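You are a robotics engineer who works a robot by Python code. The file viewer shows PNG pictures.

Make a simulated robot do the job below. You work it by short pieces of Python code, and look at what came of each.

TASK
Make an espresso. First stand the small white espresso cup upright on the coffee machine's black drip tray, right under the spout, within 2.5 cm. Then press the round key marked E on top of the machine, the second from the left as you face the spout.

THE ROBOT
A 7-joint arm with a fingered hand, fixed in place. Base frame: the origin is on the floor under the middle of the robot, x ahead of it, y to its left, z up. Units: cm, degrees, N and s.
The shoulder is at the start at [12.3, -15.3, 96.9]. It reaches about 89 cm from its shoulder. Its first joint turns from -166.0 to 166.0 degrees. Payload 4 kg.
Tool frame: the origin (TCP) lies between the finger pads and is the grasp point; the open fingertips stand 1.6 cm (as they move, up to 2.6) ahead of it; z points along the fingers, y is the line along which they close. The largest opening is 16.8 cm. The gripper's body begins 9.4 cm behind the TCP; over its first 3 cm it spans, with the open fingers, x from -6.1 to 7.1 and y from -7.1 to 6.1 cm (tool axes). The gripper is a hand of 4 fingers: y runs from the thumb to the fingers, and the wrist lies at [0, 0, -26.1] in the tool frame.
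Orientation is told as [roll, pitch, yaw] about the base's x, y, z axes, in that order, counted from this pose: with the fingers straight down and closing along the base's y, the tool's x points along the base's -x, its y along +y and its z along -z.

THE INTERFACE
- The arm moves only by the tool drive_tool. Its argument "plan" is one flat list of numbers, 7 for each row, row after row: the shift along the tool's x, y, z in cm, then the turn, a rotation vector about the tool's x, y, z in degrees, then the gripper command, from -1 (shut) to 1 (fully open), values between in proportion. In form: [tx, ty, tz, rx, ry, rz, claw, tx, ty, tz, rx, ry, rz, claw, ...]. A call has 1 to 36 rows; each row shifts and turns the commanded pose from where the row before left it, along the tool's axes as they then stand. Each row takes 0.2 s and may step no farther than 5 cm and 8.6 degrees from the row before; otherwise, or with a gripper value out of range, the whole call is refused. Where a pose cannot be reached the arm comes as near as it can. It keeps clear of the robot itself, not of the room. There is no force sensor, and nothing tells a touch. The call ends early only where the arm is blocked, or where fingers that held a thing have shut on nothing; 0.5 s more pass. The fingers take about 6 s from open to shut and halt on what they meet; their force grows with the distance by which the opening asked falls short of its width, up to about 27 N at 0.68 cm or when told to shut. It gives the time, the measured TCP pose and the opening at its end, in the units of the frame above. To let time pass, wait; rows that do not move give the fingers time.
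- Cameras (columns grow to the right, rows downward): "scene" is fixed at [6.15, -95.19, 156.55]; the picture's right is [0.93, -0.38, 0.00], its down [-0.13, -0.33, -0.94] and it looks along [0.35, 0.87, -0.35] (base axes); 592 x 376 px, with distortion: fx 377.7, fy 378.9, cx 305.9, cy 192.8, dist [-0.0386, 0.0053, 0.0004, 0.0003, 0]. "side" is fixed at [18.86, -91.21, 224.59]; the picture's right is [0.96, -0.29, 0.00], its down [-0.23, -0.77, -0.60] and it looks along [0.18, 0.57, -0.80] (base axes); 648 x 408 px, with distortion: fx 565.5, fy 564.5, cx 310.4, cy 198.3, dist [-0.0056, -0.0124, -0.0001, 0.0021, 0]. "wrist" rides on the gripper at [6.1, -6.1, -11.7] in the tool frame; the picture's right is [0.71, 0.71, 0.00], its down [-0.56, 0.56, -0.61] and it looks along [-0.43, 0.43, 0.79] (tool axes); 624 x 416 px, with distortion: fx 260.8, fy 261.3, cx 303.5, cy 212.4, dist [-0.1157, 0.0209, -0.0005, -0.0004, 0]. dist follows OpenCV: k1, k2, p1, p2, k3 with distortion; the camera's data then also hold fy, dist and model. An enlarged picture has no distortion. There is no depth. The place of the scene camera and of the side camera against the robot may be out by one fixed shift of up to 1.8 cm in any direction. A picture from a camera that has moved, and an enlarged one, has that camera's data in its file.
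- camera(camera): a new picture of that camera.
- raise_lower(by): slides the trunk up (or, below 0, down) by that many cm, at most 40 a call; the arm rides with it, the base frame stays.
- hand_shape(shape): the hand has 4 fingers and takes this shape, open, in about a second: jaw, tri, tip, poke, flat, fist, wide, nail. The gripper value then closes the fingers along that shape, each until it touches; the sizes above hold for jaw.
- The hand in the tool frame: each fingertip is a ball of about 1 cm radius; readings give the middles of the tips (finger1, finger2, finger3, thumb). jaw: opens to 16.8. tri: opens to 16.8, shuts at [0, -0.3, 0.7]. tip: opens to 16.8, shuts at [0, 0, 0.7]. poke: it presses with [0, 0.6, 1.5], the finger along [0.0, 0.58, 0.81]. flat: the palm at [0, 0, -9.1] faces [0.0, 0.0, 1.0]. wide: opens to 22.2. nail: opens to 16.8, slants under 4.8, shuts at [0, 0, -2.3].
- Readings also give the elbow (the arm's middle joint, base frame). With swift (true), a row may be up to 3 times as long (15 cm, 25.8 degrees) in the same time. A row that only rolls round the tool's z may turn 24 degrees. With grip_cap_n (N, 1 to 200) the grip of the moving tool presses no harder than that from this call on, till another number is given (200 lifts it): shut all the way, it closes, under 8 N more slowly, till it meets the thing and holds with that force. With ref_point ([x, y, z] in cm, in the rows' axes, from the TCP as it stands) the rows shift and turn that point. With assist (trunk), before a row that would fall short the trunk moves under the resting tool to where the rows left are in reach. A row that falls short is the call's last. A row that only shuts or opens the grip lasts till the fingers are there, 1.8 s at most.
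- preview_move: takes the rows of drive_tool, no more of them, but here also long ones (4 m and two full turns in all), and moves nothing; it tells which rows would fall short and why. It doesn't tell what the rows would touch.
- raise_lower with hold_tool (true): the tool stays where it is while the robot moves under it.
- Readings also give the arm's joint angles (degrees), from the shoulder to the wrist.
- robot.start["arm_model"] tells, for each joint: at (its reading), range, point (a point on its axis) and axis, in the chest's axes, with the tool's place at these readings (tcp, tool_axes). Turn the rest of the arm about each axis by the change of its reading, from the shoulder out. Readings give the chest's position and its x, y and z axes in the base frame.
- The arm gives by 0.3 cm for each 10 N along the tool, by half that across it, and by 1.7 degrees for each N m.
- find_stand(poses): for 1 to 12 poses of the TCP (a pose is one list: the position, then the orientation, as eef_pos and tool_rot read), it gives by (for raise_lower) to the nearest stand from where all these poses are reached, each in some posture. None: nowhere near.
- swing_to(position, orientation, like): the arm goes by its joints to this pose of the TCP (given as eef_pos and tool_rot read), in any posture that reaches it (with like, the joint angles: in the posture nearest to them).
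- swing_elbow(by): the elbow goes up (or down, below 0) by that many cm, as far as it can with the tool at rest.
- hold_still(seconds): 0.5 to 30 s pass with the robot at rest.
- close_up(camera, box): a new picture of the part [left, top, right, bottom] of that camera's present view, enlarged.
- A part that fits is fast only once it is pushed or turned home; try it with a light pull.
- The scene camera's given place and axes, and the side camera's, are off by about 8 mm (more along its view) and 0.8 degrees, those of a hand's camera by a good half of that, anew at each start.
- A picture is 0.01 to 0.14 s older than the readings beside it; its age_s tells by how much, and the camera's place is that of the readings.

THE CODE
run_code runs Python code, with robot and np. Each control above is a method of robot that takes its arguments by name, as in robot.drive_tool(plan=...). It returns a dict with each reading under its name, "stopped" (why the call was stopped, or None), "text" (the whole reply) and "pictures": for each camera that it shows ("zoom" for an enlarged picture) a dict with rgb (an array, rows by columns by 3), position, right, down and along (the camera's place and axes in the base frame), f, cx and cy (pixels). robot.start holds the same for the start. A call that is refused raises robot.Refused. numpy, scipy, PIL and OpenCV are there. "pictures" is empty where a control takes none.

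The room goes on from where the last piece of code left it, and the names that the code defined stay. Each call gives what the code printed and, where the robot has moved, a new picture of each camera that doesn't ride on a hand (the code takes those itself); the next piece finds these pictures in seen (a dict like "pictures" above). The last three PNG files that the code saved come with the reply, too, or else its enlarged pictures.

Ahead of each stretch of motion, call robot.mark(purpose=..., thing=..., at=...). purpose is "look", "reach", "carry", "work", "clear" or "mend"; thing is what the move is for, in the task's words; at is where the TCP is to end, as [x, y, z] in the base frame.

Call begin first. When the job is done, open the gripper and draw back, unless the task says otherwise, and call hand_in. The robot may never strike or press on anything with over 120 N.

Request:
begin()

```text
The code runs in /workdir/runs/start0.
clock: 0.0
eef_pos: [38.54, -14.66, 108.79]
tool_rot: [0.0, 0.0, 0.1]
gripper_width: 16.8
shape: jaw
fingertips: [[9.31, 0.02, 0.62], [0.07, 9.34, 0.72], [-9.28, -0.01, 0.8], [0.0, -9.25, 0.69]]
joint angles: [67.6, -57.9, -10.2, 100.2, -42.3, 90.0, -57.4]
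elbow: [11.1, -15.28, 131.37]
trunk travel left (down, up): [-53.3, 5.7]
chest position: [0.01, -0.01, 104.97]
chest axes: [[1.0, 0.0, 0.0], [0.0, 1.0, 0.0], [0.0, 0.0, 1.0]]
at 0 s; pictures: scene, side
```

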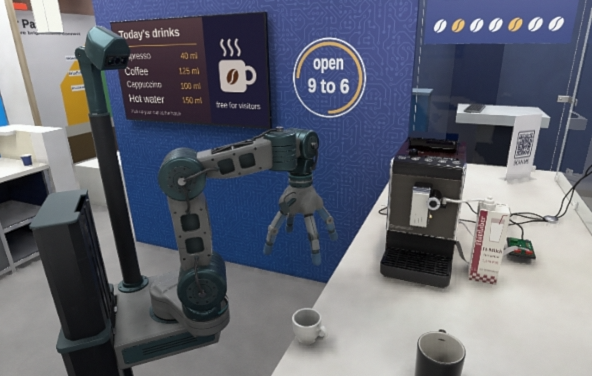

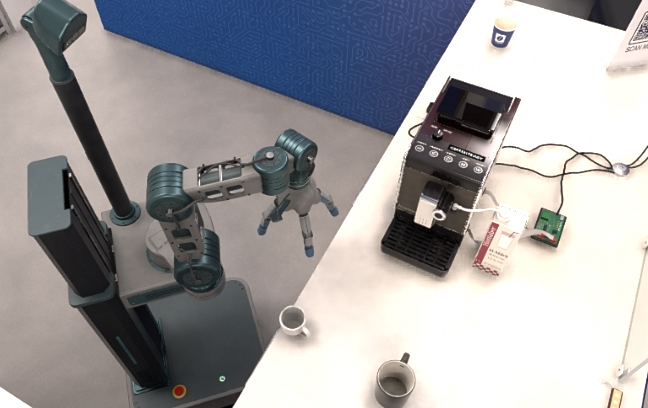

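```python
print(robot.start['text'])
print(robot.start['arm_model'])
print({k:(v if k!='rgb' else v.shape) for k,v in robot.start['pictures']['scene'].items()})
from PIL import Image
Z={}
def zoom(cam,box,name):
    r=robot.close_up(camera=cam,box=box)
    p=r['pictures']['zoom']; Z[name]=p
    Image.fromarray(p['rgb']).save(name+'.png')
    print(name,{k:(v if k!='rgb' else v.shape) for k,v in p.items()})
    return p
zoom('scene',[360,125,520,295],'sc_mach')
zoom('side',[370,110,520,285],'si_mach')
zoom('side',[405,130,495,185],'si_keys')
```

```text
clock: 0.0
eef_pos: [38.54, -14.66, 108.79]
tool_rot: [0.0, 0.0, 0.1]
gripper_width: 16.8
shape: jaw
fingertips: [[9.31, 0.02, 0.62], [0.07, 9.34, 0.72], [-9.28, -0.01, 0.8], [0.0, -9.25, 0.69]]
joint angles: [67.6, -57.9, -10.2, 100.2, -42.3, 90.0, -57.4]
elbow: [11.1, -15.28, 131.37]
trunk travel left (down, up): [-53.3, 5.7]
chest position: [0.01, -0.01, 104.97]
chest axes: [[1.0, 0.0, 0.0], [0.0, 1.0, 0.0], [0.0, 0.0, 1.0]]
{'at': [67.62, -57.94, -10.24, 100.25, -42.32, 90.0, -57.35], 'range': [[-164.0, 164.0], [-135.0, 135.0], [-84.0, 118.0], [2.0, 147.0], [-84.0, 84.0], [-115.0, 115.0], [-172.0, 172.0]], 'point': [[6.0, 0.0, -15.97], [12.32, -15.35, -7.97], [12.32, -15.35, 0.01], [11.21, -15.16, 26.46], [32.06, -18.71, 30.05], [38.37, -14.67, 30.05], [38.37, -14.67, 23.05]], 'axis': [[0.0, 0.0, -1.0], [0.0, 0.0, -1.0], [0.1682, 0.9858, 0.0], [0.1682, 0.9858, 0.0], [0.0, 0.0, -1.0], [-0.5394, 0.8421, 0.0], [0.0, 0.0, -1.0]], 'slides': [False, False, False, False, False, False, False], 'tcp': [38.37, -14.67, 3.97], 'tool_axes': [[-1.0, 0.0001, 0.0], [0.0001, 1.0, 0.0], [0.0, 0.0, -1.0]]}
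{'position': array([  6.15, -95.19, 156.55]), 'right': array([ 0.9263, -0.3768,  0.    ]), 'down': array([-0.1336, -0.3283, -0.9351]), 'along': array([ 0.3524,  0.8662, -0.3544]), 'f': 377.7, 'cx': 305.9, 'cy': 192.8, 'fy': 378.9, 'dist': array([-0.0386,  0.0053,  0.0004,  0.0003,  0.    ]), 'model': 'radial', 'age_s': 0.022, 'rgb': (376, 592, 3)}
sc_mach {'position': array([  6.15, -95.19, 156.55]), 'right': array([ 0.9263, -0.3768,  0.    ]), 'down': array([-0.1336, -0.3283, -0.9351]), 'along': array([ 0.3524,  0.8662, -0.3544]), 'f': 834.3, 'cx': -3.7, 'cy': 151.4, 'age_s': 0.022, 'rgb': (380, 592, 3)}
si_mach {'position': array([ 18.86, -91.21, 224.59]), 'right': array([ 0.9561, -0.293 ,  0.    ]), 'down': array([-0.2348, -0.7662, -0.5982]), 'along': array([ 0.1753,  0.5719, -0.8014]), 'f': 1324.3, 'cx': 9.0, 'cy': 207.1, 'age_s': 0.036, 'rgb': (411, 648, 3)}
si_keys {'position': array([ 18.86, -91.21, 224.59]), 'right': array([ 0.9561, -0.293 ,  0.    ]), 'down': array([-0.2348, -0.7662, -0.5982]), 'along': array([ 0.1753,  0.5719, -0.8014]), 'f': 4079.6, 'cx': -682.2, 'cy': 499.9, 'age_s': 0.036, 'rgb': (411, 648, 3)}
at 0 s; pictures: sc_mach.png, si_mach.png, si_keys.png
```

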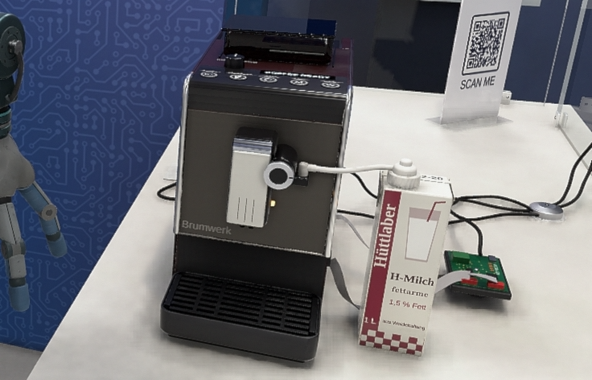

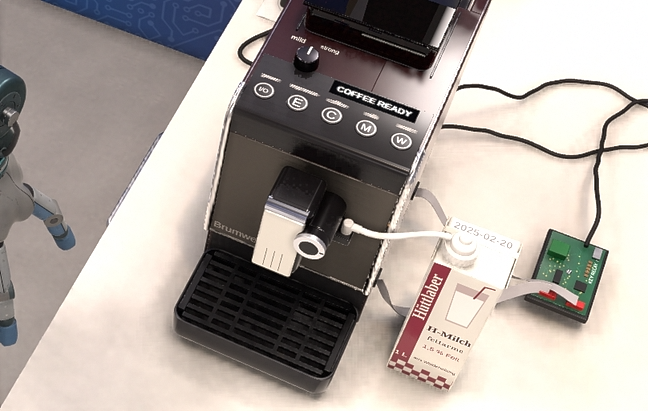

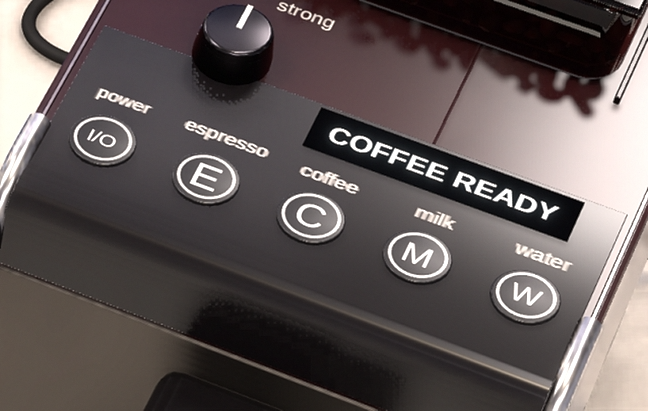

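```python
zoom('scene',[275,300,345,352],'sc_cup')
zoom('side',[260,295,330,345],'si_cup')
zoom('scene',[385,140,475,180],'sc_keys')
```

```text
sc_cup {'position': array([  6.15, -95.19, 156.55]), 'right': array([ 0.9263, -0.3768,  0.    ]), 'down': array([-0.1336, -0.3283, -0.9351]), 'along': array([ 0.3524,  0.8662, -0.3544]), 'f': 2730.7, 'cx': 265.9, 'cy': -775.0, 'age_s': 0.022, 'rgb': (380, 592, 3)}
si_cup {'position': array([ 18.86, -91.21, 224.59]), 'right': array([ 0.9561, -0.293 ,  0.    ]), 'down': array([-0.2348, -0.7662, -0.5982]), 'along': array([ 0.1753,  0.5719, -0.8014]), 'f': 4622.8, 'cx': 450.5, 'cy': -792.4, 'age_s': 0.036, 'rgb': (411, 648, 3)}
sc_keys {'position': array([  6.15, -95.19, 156.55]), 'right': array([ 0.9263, -0.3768,  0.    ]), 'down': array([-0.1336, -0.3283, -0.9351]), 'along': array([ 0.3524,  0.8662, -0.3544]), 'f': 2449.2, 'cx': -513.7, 'cy': 403.4, 'age_s': 0.022, 'rgb': (380, 592, 3)}
at 0 s; pictures: sc_cup.png, si_cup.png, sc_keys.png
```

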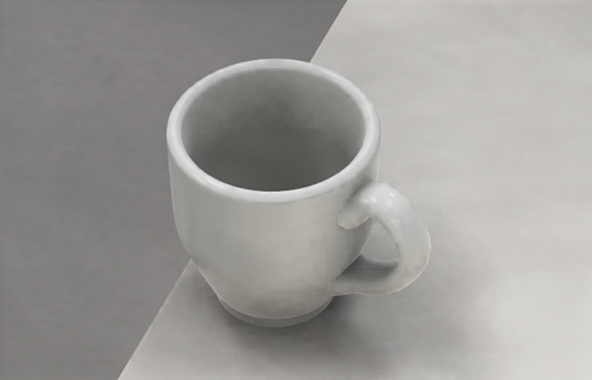

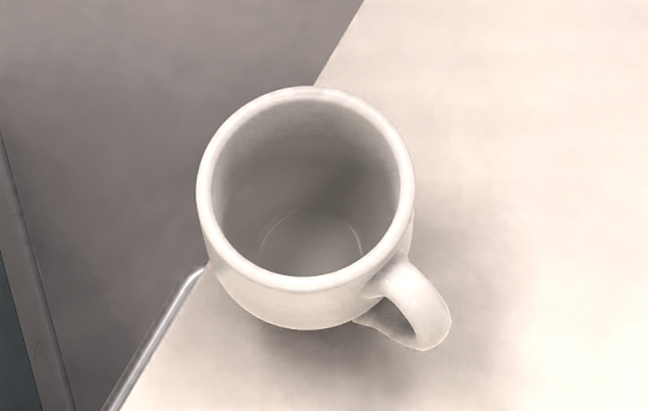

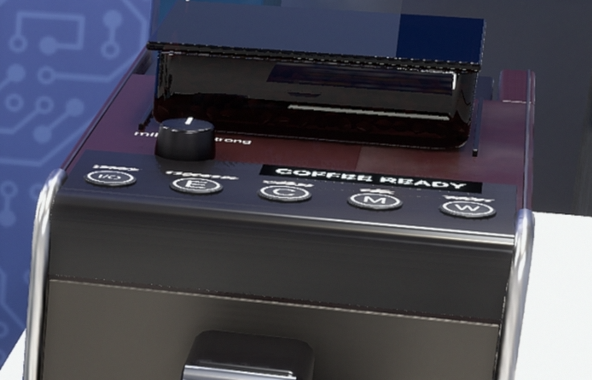

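```python
zoom('scene',[375,215,470,292],'sc_tray')
zoom('side',[375,205,470,282],'si_tray')
def wrist(name):
    r=robot.camera(camera='wrist'); p=r['pictures']['wrist']; Z[name]=p
    Image.fromarray(p['rgb']).save(name+'.png'); return p
p=wrist('w0');print({k:(v if k!='rgb' else v.shape) for k,v in p.items()})
```

```text
sc_tray {'position': array([  6.15, -95.19, 156.55]), 'right': array([ 0.9263, -0.3768,  0.    ]), 'down': array([-0.1336, -0.3283, -0.9351]), 'along': array([ 0.3524,  0.8662, -0.3544]), 'f': 1846.8, 'cx': -278.0, 'cy': -108.2, 'age_s': 0.022, 'rgb': (380, 592, 3)}
si_tray {'position': array([ 18.86, -91.21, 224.59]), 'right': array([ 0.9561, -0.293 ,  0.    ]), 'down': array([-0.2348, -0.7662, -0.5982]), 'along': array([ 0.1753,  0.5719, -0.8014]), 'f': 3009.4, 'cx': -272.1, 'cy': -35.6, 'age_s': 0.036, 'rgb': (411, 648, 3)}
{'position': array([ 32.17, -20.8 , 120.56]), 'right': array([-0.7071,  0.7071,  0.0017]), 'down': array([0.5587, 0.5572, 0.6144]), 'along': array([ 0.4334,  0.4354, -0.7891]), 'f': 260.8, 'cx': 303.5, 'cy': 212.4, 'fy': 261.3, 'dist': array([-0.1157,  0.0209, -0.0005, -0.0004,  0.    ]), 'model': 'radial', 'age_s': 0.025, 'rgb': (416, 624, 3)}
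at 0 s; pictures: sc_tray.png, si_tray.png, w0.png
```

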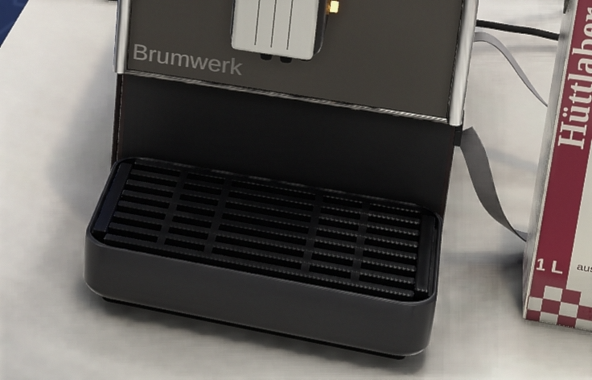

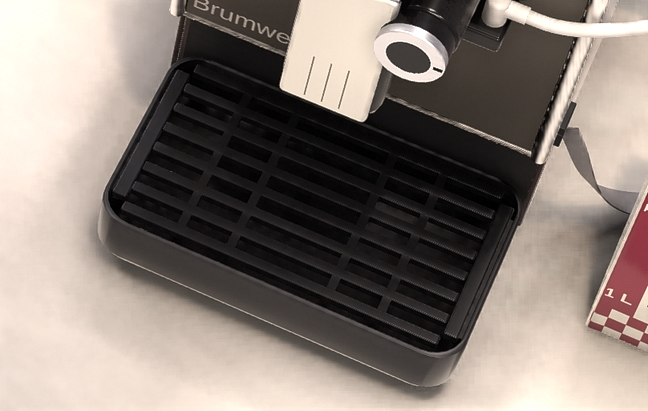

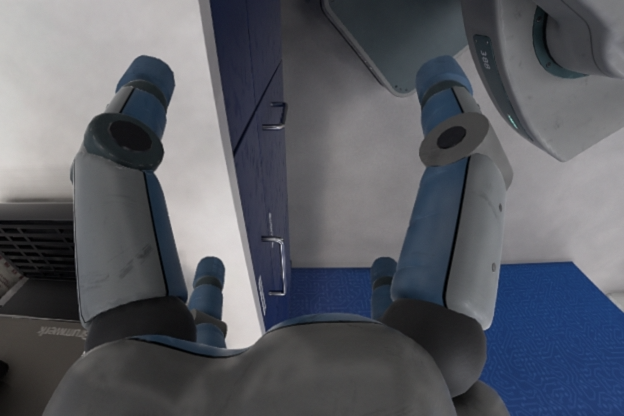

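```python
import cv2
def ray(p,uv):
    if 'dist' in p:
        K=np.array([[p['f'],0,p['cx']],[0,p.get('fy',p['f']),p['cy']],[0,0,1]])
        x,y=cv2.undistortPoints(np.array([[uv]],float),K,np.array(p['dist'],float))[0,0]
    else:
        x=(uv[0]-p['cx'])/p['f'];y=(uv[1]-p['cy'])/p['f']
    d=x*np.array(p['right'])+y*np.array(p['down'])+np.array(p['along'])
    return np.array(p['position'],float),d/np.linalg.norm(d)
def proj(p,P):
    d=np.array(P,float)-p['position']
    z=d@p['along'];x=d@p['right']/z;y=d@p['down']/z
    if 'dist' in p:
        k1,k2,p1,p2,k3=p['dist'];r2=x*x+y*y;s=1+k1*r2+k2*r2*r2
        x,y=x*s+2*p1*x*y+p2*(r2+2*x*x),y*s+p1*(r2+2*y*y)+2*p2*x*y
    return np.array([p['f']*x+p['cx'],p.get('fy',p['f'])*y+p['cy']]).T
def tri(*obs):
    A=np.zeros((3,3));b=np.zeros(3);rs=[]
    for n,uv in obs:
        o,d=ray(Z[n] if isinstance(n,str) else n,uv);M=np.eye(3)-np.outer(d,d);A+=M;b+=M@o;rs.append((o,M))
    P=np.linalg.solve(A,b)
    return P,[round(float(np.linalg.norm(M@(P-o))),2) for o,M in rs]
def onz(n,uv,z):
    o,d=ray(Z[n] if isinstance(n,str) else n,uv);return o+d*(z-o[2])/d[2]
np.set_printoptions(precision=2,suppress=True)
pairs={'cuprim':(('sc_cup',(274,130)),('si_cup',(305,188))),
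'IO':(('sc_keys',(111,176)),('si_keys',(102,139))),
'E':(('sc_keys',(196,184)),('si_keys',(206,177))),
'C':(('sc_keys',(284,191)),('si_keys',(310,216))),
'M':(('sc_keys',(374,199)),('si_keys',(417,255))),
'W':(('sc_keys',(467,207)),('si_keys',(526,294))),
'knob':(('sc_keys',(186,124)),('si_keys',(238,29))),
'trayFL':(('sc_tray',(92,243)),('si_tray',(111,217))),
'trayFR':(('sc_tray',(428,303)),('si_tray',(452,352))),
'trayBL':(('sc_tray',(123,159)),('si_tray',(181,61))),
'trayBR':(('sc_tray',(438,212)),('si_tray',(515,187))),
'spoutBL':(('sc_tray',(232,48)),('si_tray',(280,88))),
'spoutBR':(('sc_tray',(312,58)),('si_tray',(367,122))),
'line1':(('sc_tray',(253,46)),('si_tray',(305,91))),
'line3':(('sc_tray',(287,50)),('si_tray',(340,106))),
'dial':(('sc_mach',(279,175)),('si_mach',(309,247))),
'milkcap':(('sc_mach',(405,162)),('si_mach',(463,238))),
'handletop':(('sc_cup',(379,192)),('si_cup',(403,277))),
}
for k,v in pairs.items(): print(k,*tri(*v))
zoom('scene',[250,170,350,275],'sc_hand');zoom('side',[250,170,350,265],'si_hand')
zoom('scene',[400,180,455,235],'sc_spout')
```

```text
cuprim [ 30.64 -37.08 105.2 ] [0.57, 0.57]
IO [ 66.1  -16.93 130.12] [0.95, 0.95]
E [ 68.51 -19.27 130.13] [0.99, 0.99]
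C [ 70.84 -21.69 130.22] [1.0, 1.0]
M [ 73.25 -24.05 130.26] [1.02, 1.02]
W [ 75.68 -26.39 130.29] [1.03, 1.03]
knob [ 71.4  -14.72 131.22] [1.05, 1.05]
trayFL [ 57.4  -24.01 104.03] [0.95, 0.95]
trayFR [ 69.79 -35.31 104.06] [0.84, 0.84]
trayBL [ 64.06 -16.7  103.98] [0.82, 0.82]
trayBR [ 76.68 -28.12 103.91] [0.64, 0.64]
spoutBL [ 63.28 -26.3  115.48] [0.88, 0.88]
spoutBR [ 66.11 -29.09 115.63] [0.93, 0.93]
line1 [ 64.17 -26.85 115.67] [0.91, 0.91]
line3 [ 65.28 -28.11 115.8 ] [0.9, 0.9]
dial [ 66.28 -30.33 122.29] [0.9, 0.9]
milkcap [ 80.29 -33.97 123.02] [0.93, 0.93]
handletop [ 32.51 -40.23 104.89] [0.6, 0.6]
sc_hand {'position': array([  6.15, -95.19, 156.55]), 'right': array([ 0.93, -0.38,  0.  ]), 'down': array([-0.13, -0.33, -0.94]), 'along': array([ 0.35,  0.87, -0.35]), 'f': 1367.6, 'cx': 317.3, 'cy': 82.2, 'age_s': 0.022, 'rgb': (380, 592, 3)}
si_hand {'position': array([ 18.86, -91.21, 224.59]), 'right': array([ 0.96, -0.29,  0.  ]), 'down': array([-0.23, -0.77, -0.6 ]), 'along': array([ 0.18,  0.57, -0.8 ]), 'f': 2438.4, 'cx': 368.9, 'cy': 122.2, 'age_s': 0.036, 'rgb': (411, 648, 3)}
sc_spout {'position': array([  6.15, -95.19, 156.55]), 'right': array([ 0.93, -0.38,  0.  ]), 'down': array([-0.13, -0.33, -0.94]), 'along': array([ 0.35,  0.87, -0.35]), 'f': 2598.2, 'cx': -544.5, 'cy': 88.5, 'age_s': 0.022, 'rgb': (380, 592, 3)}
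at 0 s; pictures: sc_hand.png, si_hand.png, sc_spout.png
```

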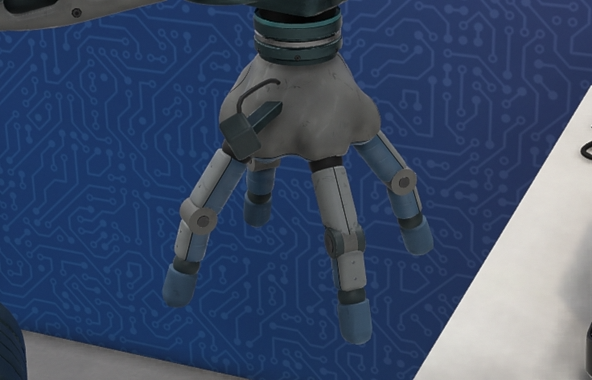

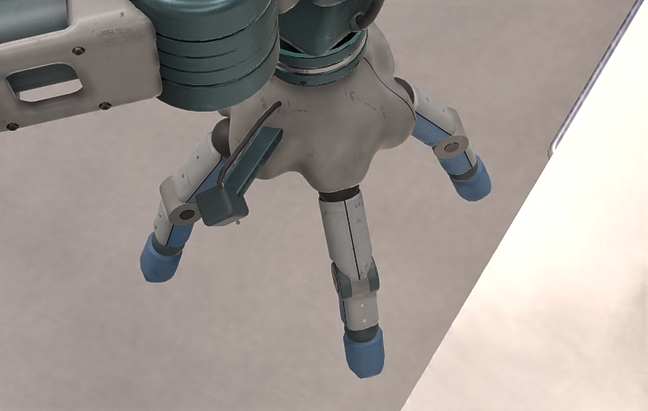

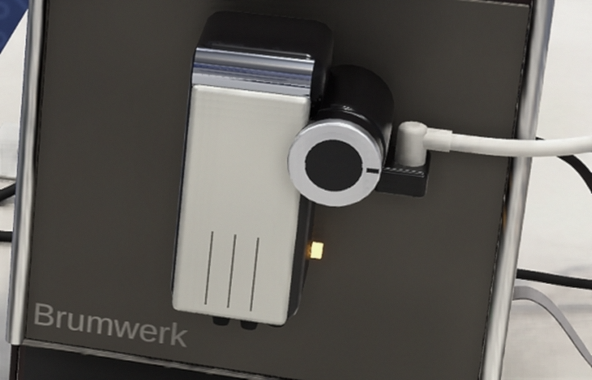

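```python
from scipy.spatial.transform import Rotation as Rot
R0=np.diag([-1.,1,-1])
def Rtool(rpy): return Rot.from_euler('xyz',rpy,degrees=True).as_matrix()@R0
def rpy_of(R): return Rot.from_matrix(R@R0.T).as_euler('xyz',degrees=True)
st=robot.start
def tips(st): return np.array(st['eef_pos'])+np.array(st['fingertips'])@Rtool(st['tool_rot']).T
T0=tips(st);print(T0)
def show(name,pts,out,scale=2,gain=1.0):
    im=np.clip(Z[name]['rgb']*gain,0,255).astype(np.uint8);im=cv2.resize(im,None,fx=scale,fy=scale,interpolation=cv2.INTER_CUBIC)
    for q in pts:
        cv2.circle(im,(int(round((q[0]+.5)*scale)),int(round((q[1]+.5)*scale))),2,(255,0,0),-1)
    Image.fromarray(im).save(out)
for n in ['sc_hand','si_hand','w0']:
    q=proj(Z[n],T0);print(n,q);show(n,q,'o_'+n+'.png',gain=1.3)
print(st.keys())
```

```text
[[ 29.23 -14.66 108.17]
 [ 38.45  -5.32 108.07]
 [ 47.82 -14.65 107.99]
 [ 38.56 -23.91 108.1 ]]
sc_hand [[188.28 308.38]
 [266.66 230.17]
 [428.33 262.49]
 [365.13 348.27]]
si_hand [[149.19 272.33]
 [261.43 110.38]
 [458.99 195.76]
 [352.91 365.4 ]]
w0 [[443.57  84.43]
 [389.31 271.58]
 [214.51 271.16]
 [157.11  85.64]]
dict_keys(['stopped', 'text', 'clock', 'eef_pos', 'tool_rot', 'gripper_width', 'shape', 'fingertips', 'joint angles', 'elbow', 'trunk travel left (down, up)', 'chest position', 'chest axes', 'pictures', 'arm_model'])
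at 0 s; pictures: o_sc_hand.png, o_si_hand.png, o_w0.png
```

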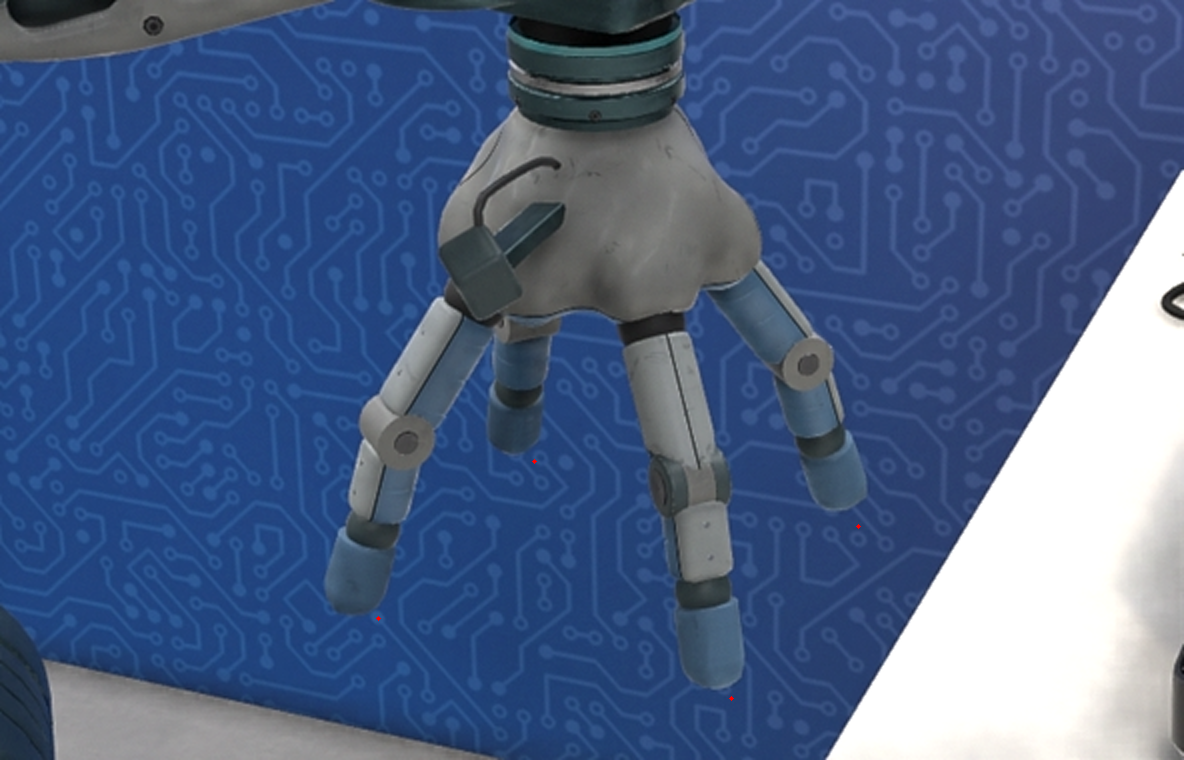

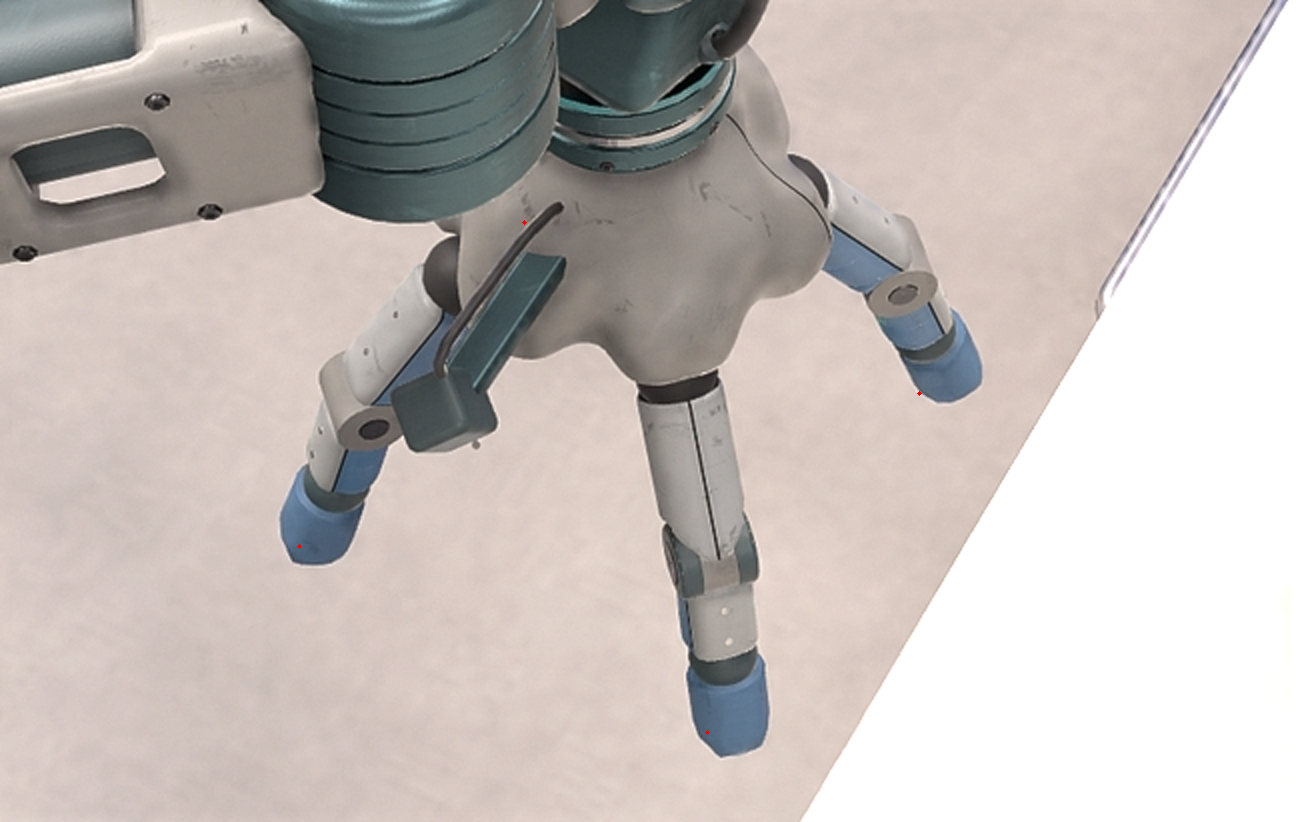

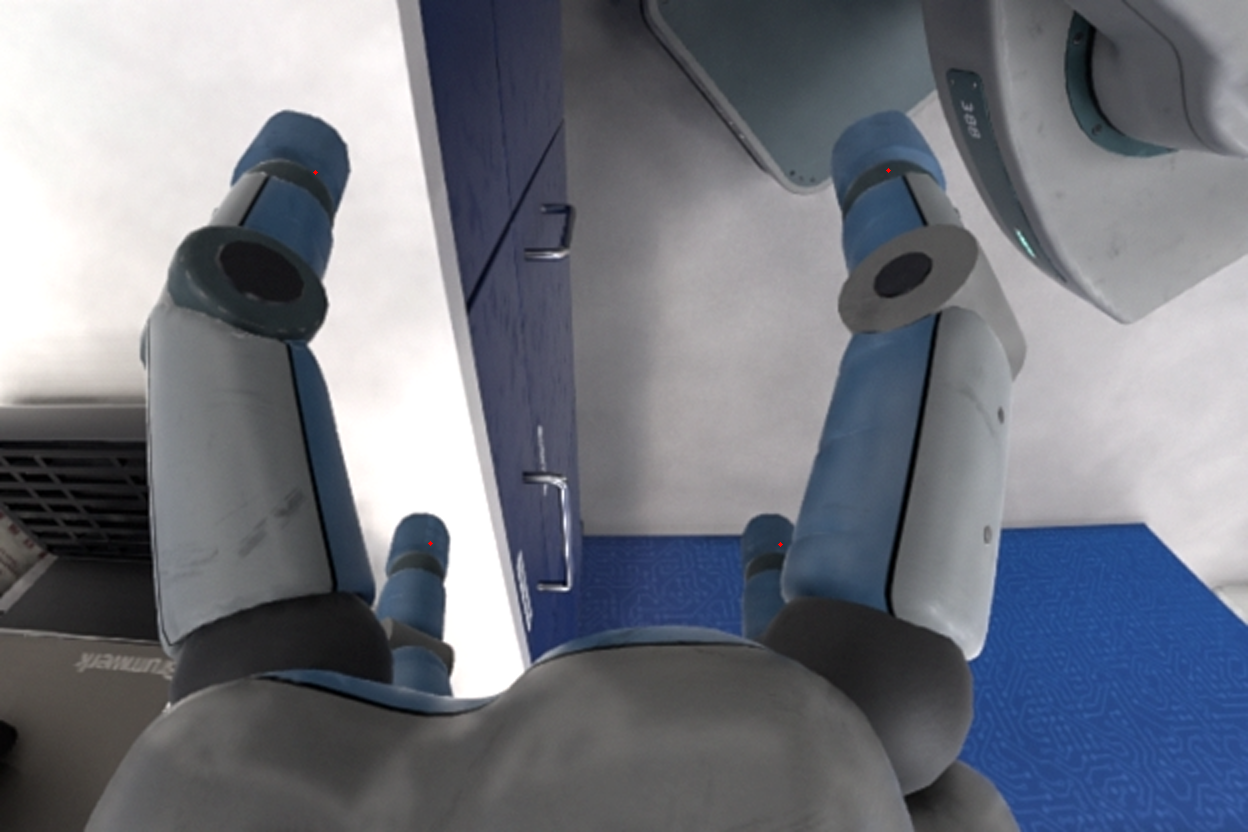

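```python
zoom('scene',[252,205,312,260],'sc_f1');zoom('scene',[292,205,352,270],'sc_f3')
zoom('wrist',[0,190,130,416],'w0z')
for n in ['sc_f1','sc_f3','w0z']: show(n,[],'o_'+n+'.png',gain=1.6)
```

```text
sc_f1 {'position': array([  6.15, -95.19, 156.55]), 'right': array([ 0.93, -0.38,  0.  ]), 'down': array([-0.13, -0.33, -0.94]), 'along': array([ 0.35,  0.87, -0.35]), 'f': 2610.4, 'cx': 461.3, 'cy': -84.2, 'age_s': 0.022, 'rgb': (380, 592, 3)}
sc_f3 {'position': array([  6.15, -95.19, 156.55]), 'right': array([ 0.93, -0.38,  0.  ]), 'down': array([-0.13, -0.33, -0.94]), 'along': array([ 0.35,  0.87, -0.35]), 'f': 2207.8, 'cx': 201.5, 'cy': -71.3, 'age_s': 0.022, 'rgb': (380, 592, 3)}
w0z {'position': array([ 32.17, -20.8 , 120.56]), 'right': array([-0.71,  0.71,  0.  ]), 'down': array([0.56, 0.56, 0.61]), 'along': array([ 0.43,  0.44, -0.79]), 'f': 402.7, 'cx': 594.4, 'cy': 39.6, 'age_s': 0.025, 'rgb': (414, 624, 3)}
at 0 s; pictures: o_sc_f1.png, o_sc_f3.png, o_w0z.png
```

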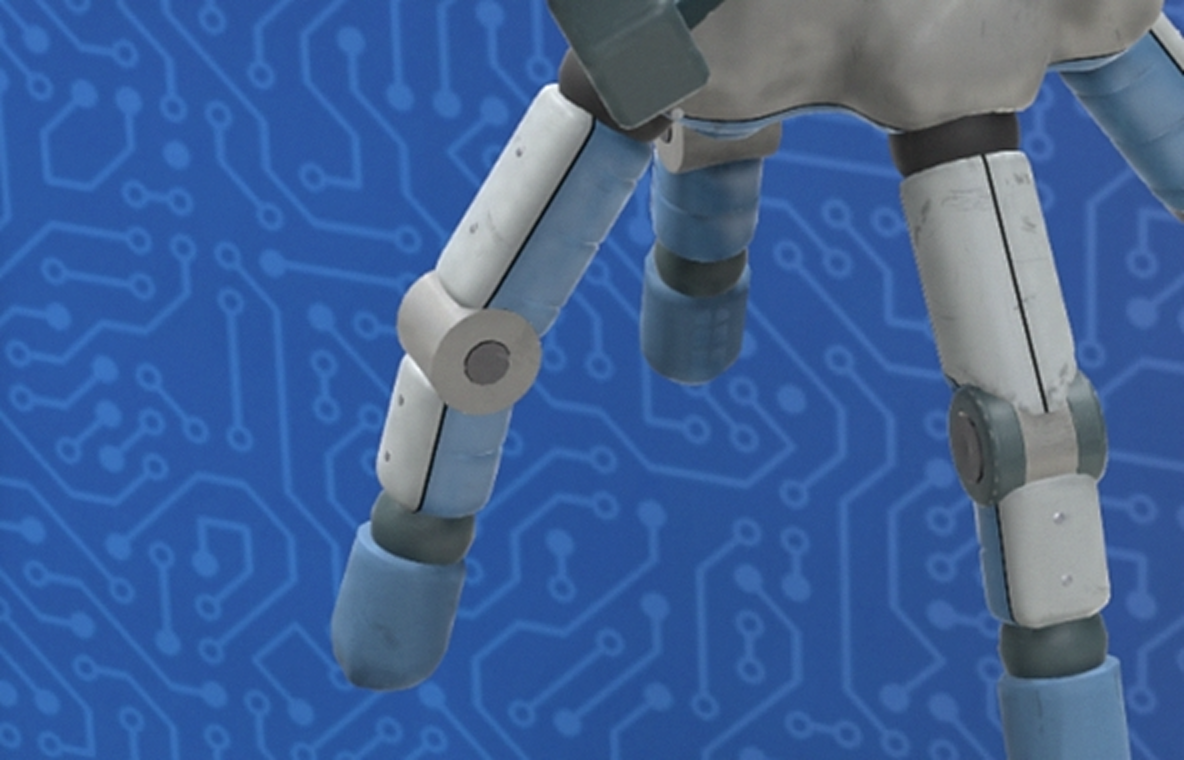

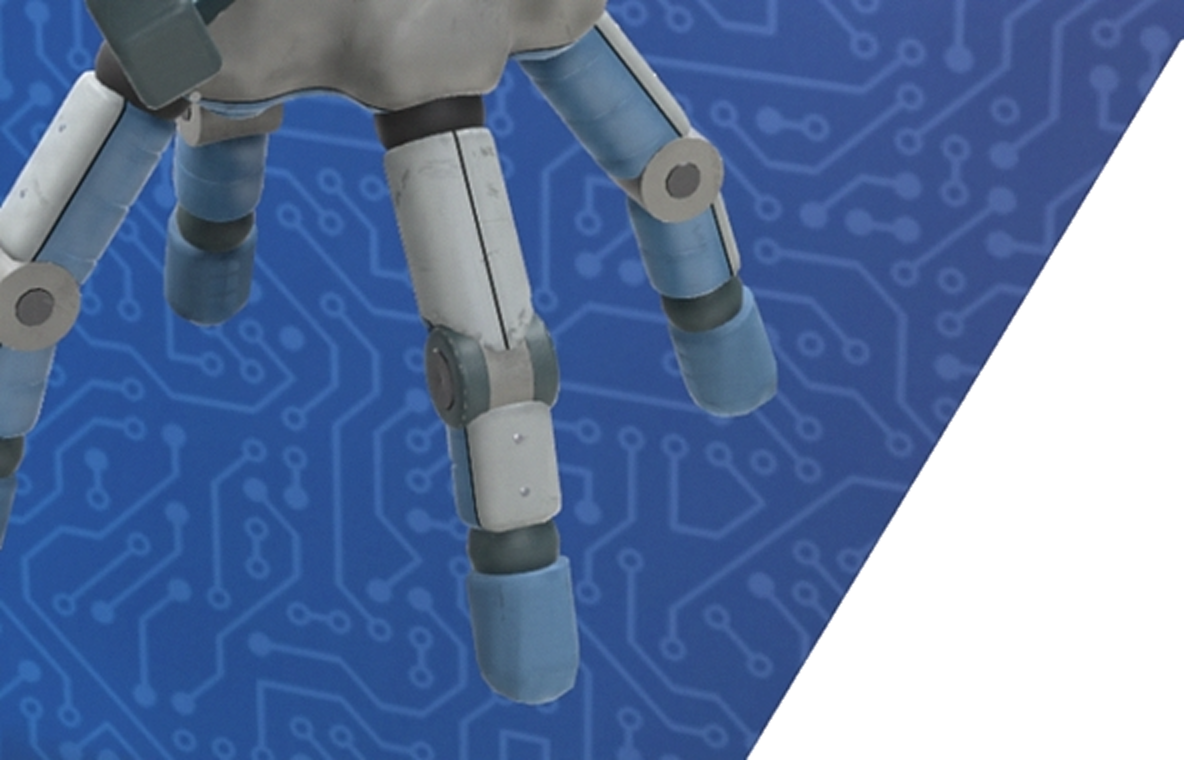

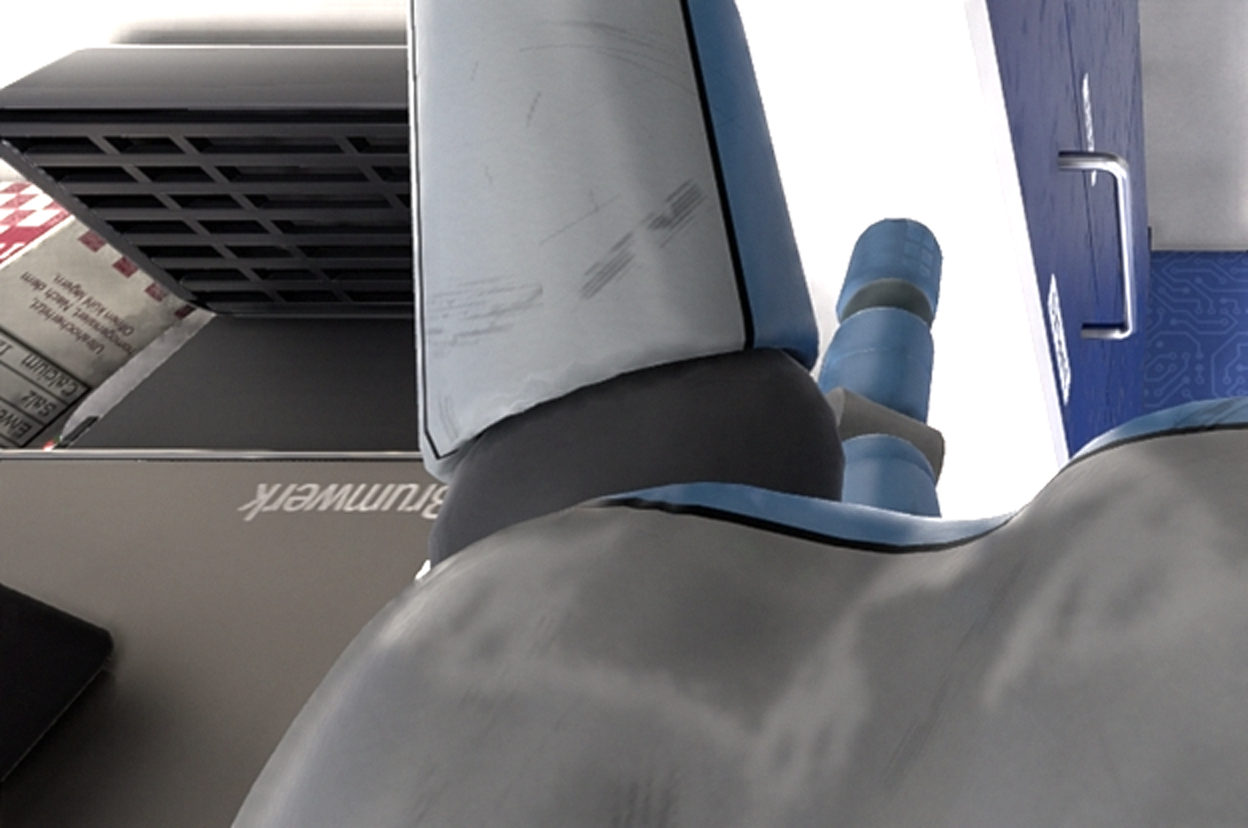

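```python
from scipy.optimize import least_squares
def camof(n): return 'scene' if n.startswith('sc') else 'side' if n.startswith('si') else 'wrist'
def corr(p,c):
    q=dict(p);B=np.array([p['right'],p['down'],p['along']]).T
    U,_,Vt=np.linalg.svd(B);B=U@Vt
    B2=B@Rot.from_rotvec(c[3:],degrees=True).as_matrix()
    q['position']=np.array(p['position'])+B@c[:3];q['right'],q['down'],q['along']=B2.T
    return q
h=lambda x,y:((x/2-.5),(y/2-.5))
known=[('sc_f1',h(390,632),T0[0]),('sc_f1',h(693,337),T0[1]),('sc_f3',h(729,370),T0[2]),('sc_f3',h(528,652),T0[3]),
('si_hand',h(318,531),T0[0]),('si_hand',h(947,370),T0[2]),('si_hand',h(729,721),T0[3]),
('w0',h(882,155),T0[0]),('w0',h(768,538),T0[1]),('w0',h(421,539),T0[2]),('w0',h(297,156),T0[3])]
ties=dict(pairs);ties.pop('handletop');ties.pop('milkcap')
ties['kn1']=(('sc_f1',h(487,362)),('si_hand',h(373,429)))
ties['kn3']=(('sc_f3',h(683,181)),('si_hand',h(903,294)))
ties['k']=(('sc_spout',(187,346)),('w0z',h(258,485)))
sig={'trayFL':3,'trayFR':3,'trayBL':3,'trayBR':3,'cuprim':2,'spoutBL':2,'spoutBR':2,'knob':2}
def BA():
    names=list(ties);X0=np.array([tri(*ties[k])[0] for k in names])
    Bs={c:np.array([robot.start['pictures'][c][k] for k in ['right','down','along']]).T for c in ['scene','side']}
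    def unpack(x):
        s=x[18:21]
        C={'scene':x[0:6].copy(),'side':x[6:12].copy(),'wrist':x[12:18].copy()}
        for c in Bs: C[c][:3]+=Bs[c].T@s
        return C,dict(zip(names,x[21:].reshape(-1,3)))
    def e(C,n,uv,P):
        p=corr(Z[n],C[camof(n)]);return (proj(p,P)-uv)/p['f']*((P-p['position'])@p['along'])
    def res(x):
        C,X=unpack(x);r=[]
        r+=list(x[0:6]/[.6,.6,1,.6,.6,.6])+list(x[6:12]/[.6,.6,1,.6,.6,.6])+list(x[12:18]/[.35,.35,.5,.35,.35,.35])+list(x[18:21]/.8)
        for n,uv,P in known: r+=list(e(C,n,uv,P)/.12)
        for k in names:
            for n,uv in ties[k]: r+=list(e(C,n,uv,X[k])/(.05*sig.get(k,1)))
        r+=[(X['IO'][2]-X['W'][2])/.05,(X['trayFL'][2]-X['trayFR'][2])/.2,(X['trayFL'][2]-X['trayBL'][2])/.2]
        return np.array(r)
    s=least_squares(res,np.r_[np.zeros(21),X0.ravel()])
    C,X=unpack(s.x);cov=np.linalg.inv(s.jac.T@s.jac);sd=np.sqrt(np.diag(cov))[21:].reshape(-1,3)
    print('cost',s.cost,C)
    for n,uv,P in known: print(n,e(C,n,uv,P),end=';')
    print()
    for k,d in zip(names,sd): print(k,X[k],d,[round(float(np.linalg.norm(e(C,n,uv,X[k]))),2) for n,uv in ties[k]])
    return C,X
C,X=BA()
def cam(n): return corr(Z[n],C[camof(n)])
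```

```text
cost 13.484048821994511 {'scene': array([ 0.55,  0.95,  0.24, -0.26,  0.23,  1.01]), 'side': array([-0.07,  0.1 ,  1.8 , -0.2 , -0.24,  0.16]), 'wrist': array([ 0.3 ,  0.21,  0.17, -0.16,  0.11, -0.15])}
sc_f1 [ 0.05 -0.01];sc_f1 [-0.05 -0.09];sc_f3 [0.04 0.1 ];sc_f3 [ 0.   -0.03];si_hand [-0.01 -0.02];si_hand [-0.07  0.1 ];si_hand [ 0.05 -0.09];w0 [-0.07  0.02];w0 [0.14 0.02];w0 [-0.07 -0.08];w0 [0.03 0.05];
cuprim [ 30.68 -36.53 103.35] [0.14 0.25 0.31] [0.02, 0.02]
IO [ 66.44 -16.83 128.28] [0.22 0.24 0.18] [0.02, 0.02]
E [ 68.85 -19.17 128.25] [0.23 0.25 0.19] [0.0, 0.0]
C [ 71.19 -21.59 128.3 ] [0.25 0.25 0.19] [0.0, 0.0]
M [ 73.61 -23.94 128.28] [0.26 0.26 0.2 ] [0.01, 0.01]
W [ 76.05 -26.29 128.28] [0.27 0.26 0.19] [0.01, 0.01]
knob [ 71.77 -14.64 129.32] [0.28 0.32 0.23] [0.03, 0.03]
trayFL [ 57.61 -23.58 101.9 ] [0.23 0.28 0.29] [0.16, 0.16]
trayFR [ 69.95 -35.08 101.87] [0.31 0.29 0.31] [0.04, 0.03]
trayBL [ 64.26 -16.39 101.9 ] [0.26 0.33 0.31] [0.03, 0.03]
trayBR [ 76.94 -27.86 101.57] [0.39 0.37 0.42] [0.28, 0.29]
spoutBL [ 63.52 -26.06 113.5 ] [0.23 0.26 0.24] [0.01, 0.01]
spoutBR [ 66.36 -28.86 113.6 ] [0.25 0.26 0.25] [0.04, 0.04]
line1 [ 64.42 -26.62 113.68] [0.2  0.21 0.19] [0.03, 0.03]
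line3 [ 65.52 -27.88 113.79] [0.21 0.21 0.19] [0.01, 0.01]
dial [ 66.56 -30.15 120.33] [0.22 0.22 0.19] [0.02, 0.03]
kn1 [ 30.99 -15.53 113.66] [0.08 0.19 0.17] [0.01, 0.01]
kn3 [ 46.19 -15.4  113.53] [0.1  0.18 0.15] [0.0, 0.0]
k [ 67.19 -22.6  109.6 ] [0.23 0.14 0.15] [0.01, 0.01]
at 0 s; pictures: none, as the robot has not moved
```

```python
ang=np.radians(45.5);A=np.array([np.cos(ang),np.sin(ang),0]);Rt=np.array([A[1],-A[0],0]);UP=np.array([0,0,1.])
S0=np.array([64.95,-27.35,0])
def M(f,r,z): return S0+f*A+r*Rt+z*UP
def Mi(P): return np.array([(P-S0)@A,(P-S0)@Rt,P[2]])
for k in X: print(k,Mi(X[k]))
def rect(n,O,ex,ey,w,hh,s=40,gamma=1):
    u,v=np.meshgrid(np.arange(int(w*s))/s,np.arange(int(hh*s))/s)
    P=O+u.reshape(-1,1)*ex+v.reshape(-1,1)*ey
    q=proj(cam(n),P).reshape(u.shape+(2,)).astype(np.float32)
    im=cv2.remap(Z[n]['rgb'],q[...,0],q[...,1],cv2.INTER_CUBIC)
    return (255*(im/255.)**gamma).astype(np.uint8)
def grid(im,s=40,step=2):
    im=im.copy()
    for y in range(0,im.shape[0],s*step):
        for x in range(0,im.shape[1],s*step): cv2.circle(im,(x,y),2,(255,0,0),-1)
    return im
ims=[grid(rect(n,M(10,-12,101.9),Rt,-A,24,16,s=25,gamma=.5),25) for n in ['sc_tray','si_tray','w0z']]
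Image.fromarray(np.vstack([np.hstack(ims[:2]),np.hstack([ims[2],ims[2]*0])])).save('rect.png')
cc=X['cuprim']
def ring(c,r,z,n=40): t=np.linspace(0,2*np.pi,n,endpoint=False);return np.c_[c[0]+r*np.cos(t),c[1]+r*np.sin(t),z+0*t]
prof=[(3.0,-.1),(3.0,-3.0),(1.8,-6.0)]
for n in ['sc_cup','si_cup']:
    show(n,proj(cam(n),np.vstack([ring(cc,r,cc[2]+z) for r,z in prof])),'o_'+n+'.png')
```

```text
cuprim [-30.57 -18.01 103.35]
IO [  8.54  -6.31 128.28]
E [  8.57  -2.95 128.25]
C [  8.49   0.42 128.3 ]
M [  8.51   3.79 128.28]
W [  8.53   7.17 128.28]
knob [ 13.85  -4.04 129.32]
trayFL [ -2.46  -7.88 101.9 ]
trayFR [ -2.01   8.98 101.87]
trayBL [  7.33  -8.18 101.9 ]
trayBR [  8.04   8.91 101.57]
spoutBL [ -0.09  -1.92 113.5 ]
spoutBR [ -0.09   2.07 113.6 ]
line1 [  0.14  -0.89 113.68]
line3 [  0.02   0.78 113.79]
dial [ -0.87   3.11 120.33]
kn1 [-15.37 -32.51 113.66]
kn3 [ -4.62 -21.76 113.53]
k [  4.96  -1.73 109.6 ]
at 0 s; pictures: rect.png, o_sc_cup.png, o_si_cup.png
```

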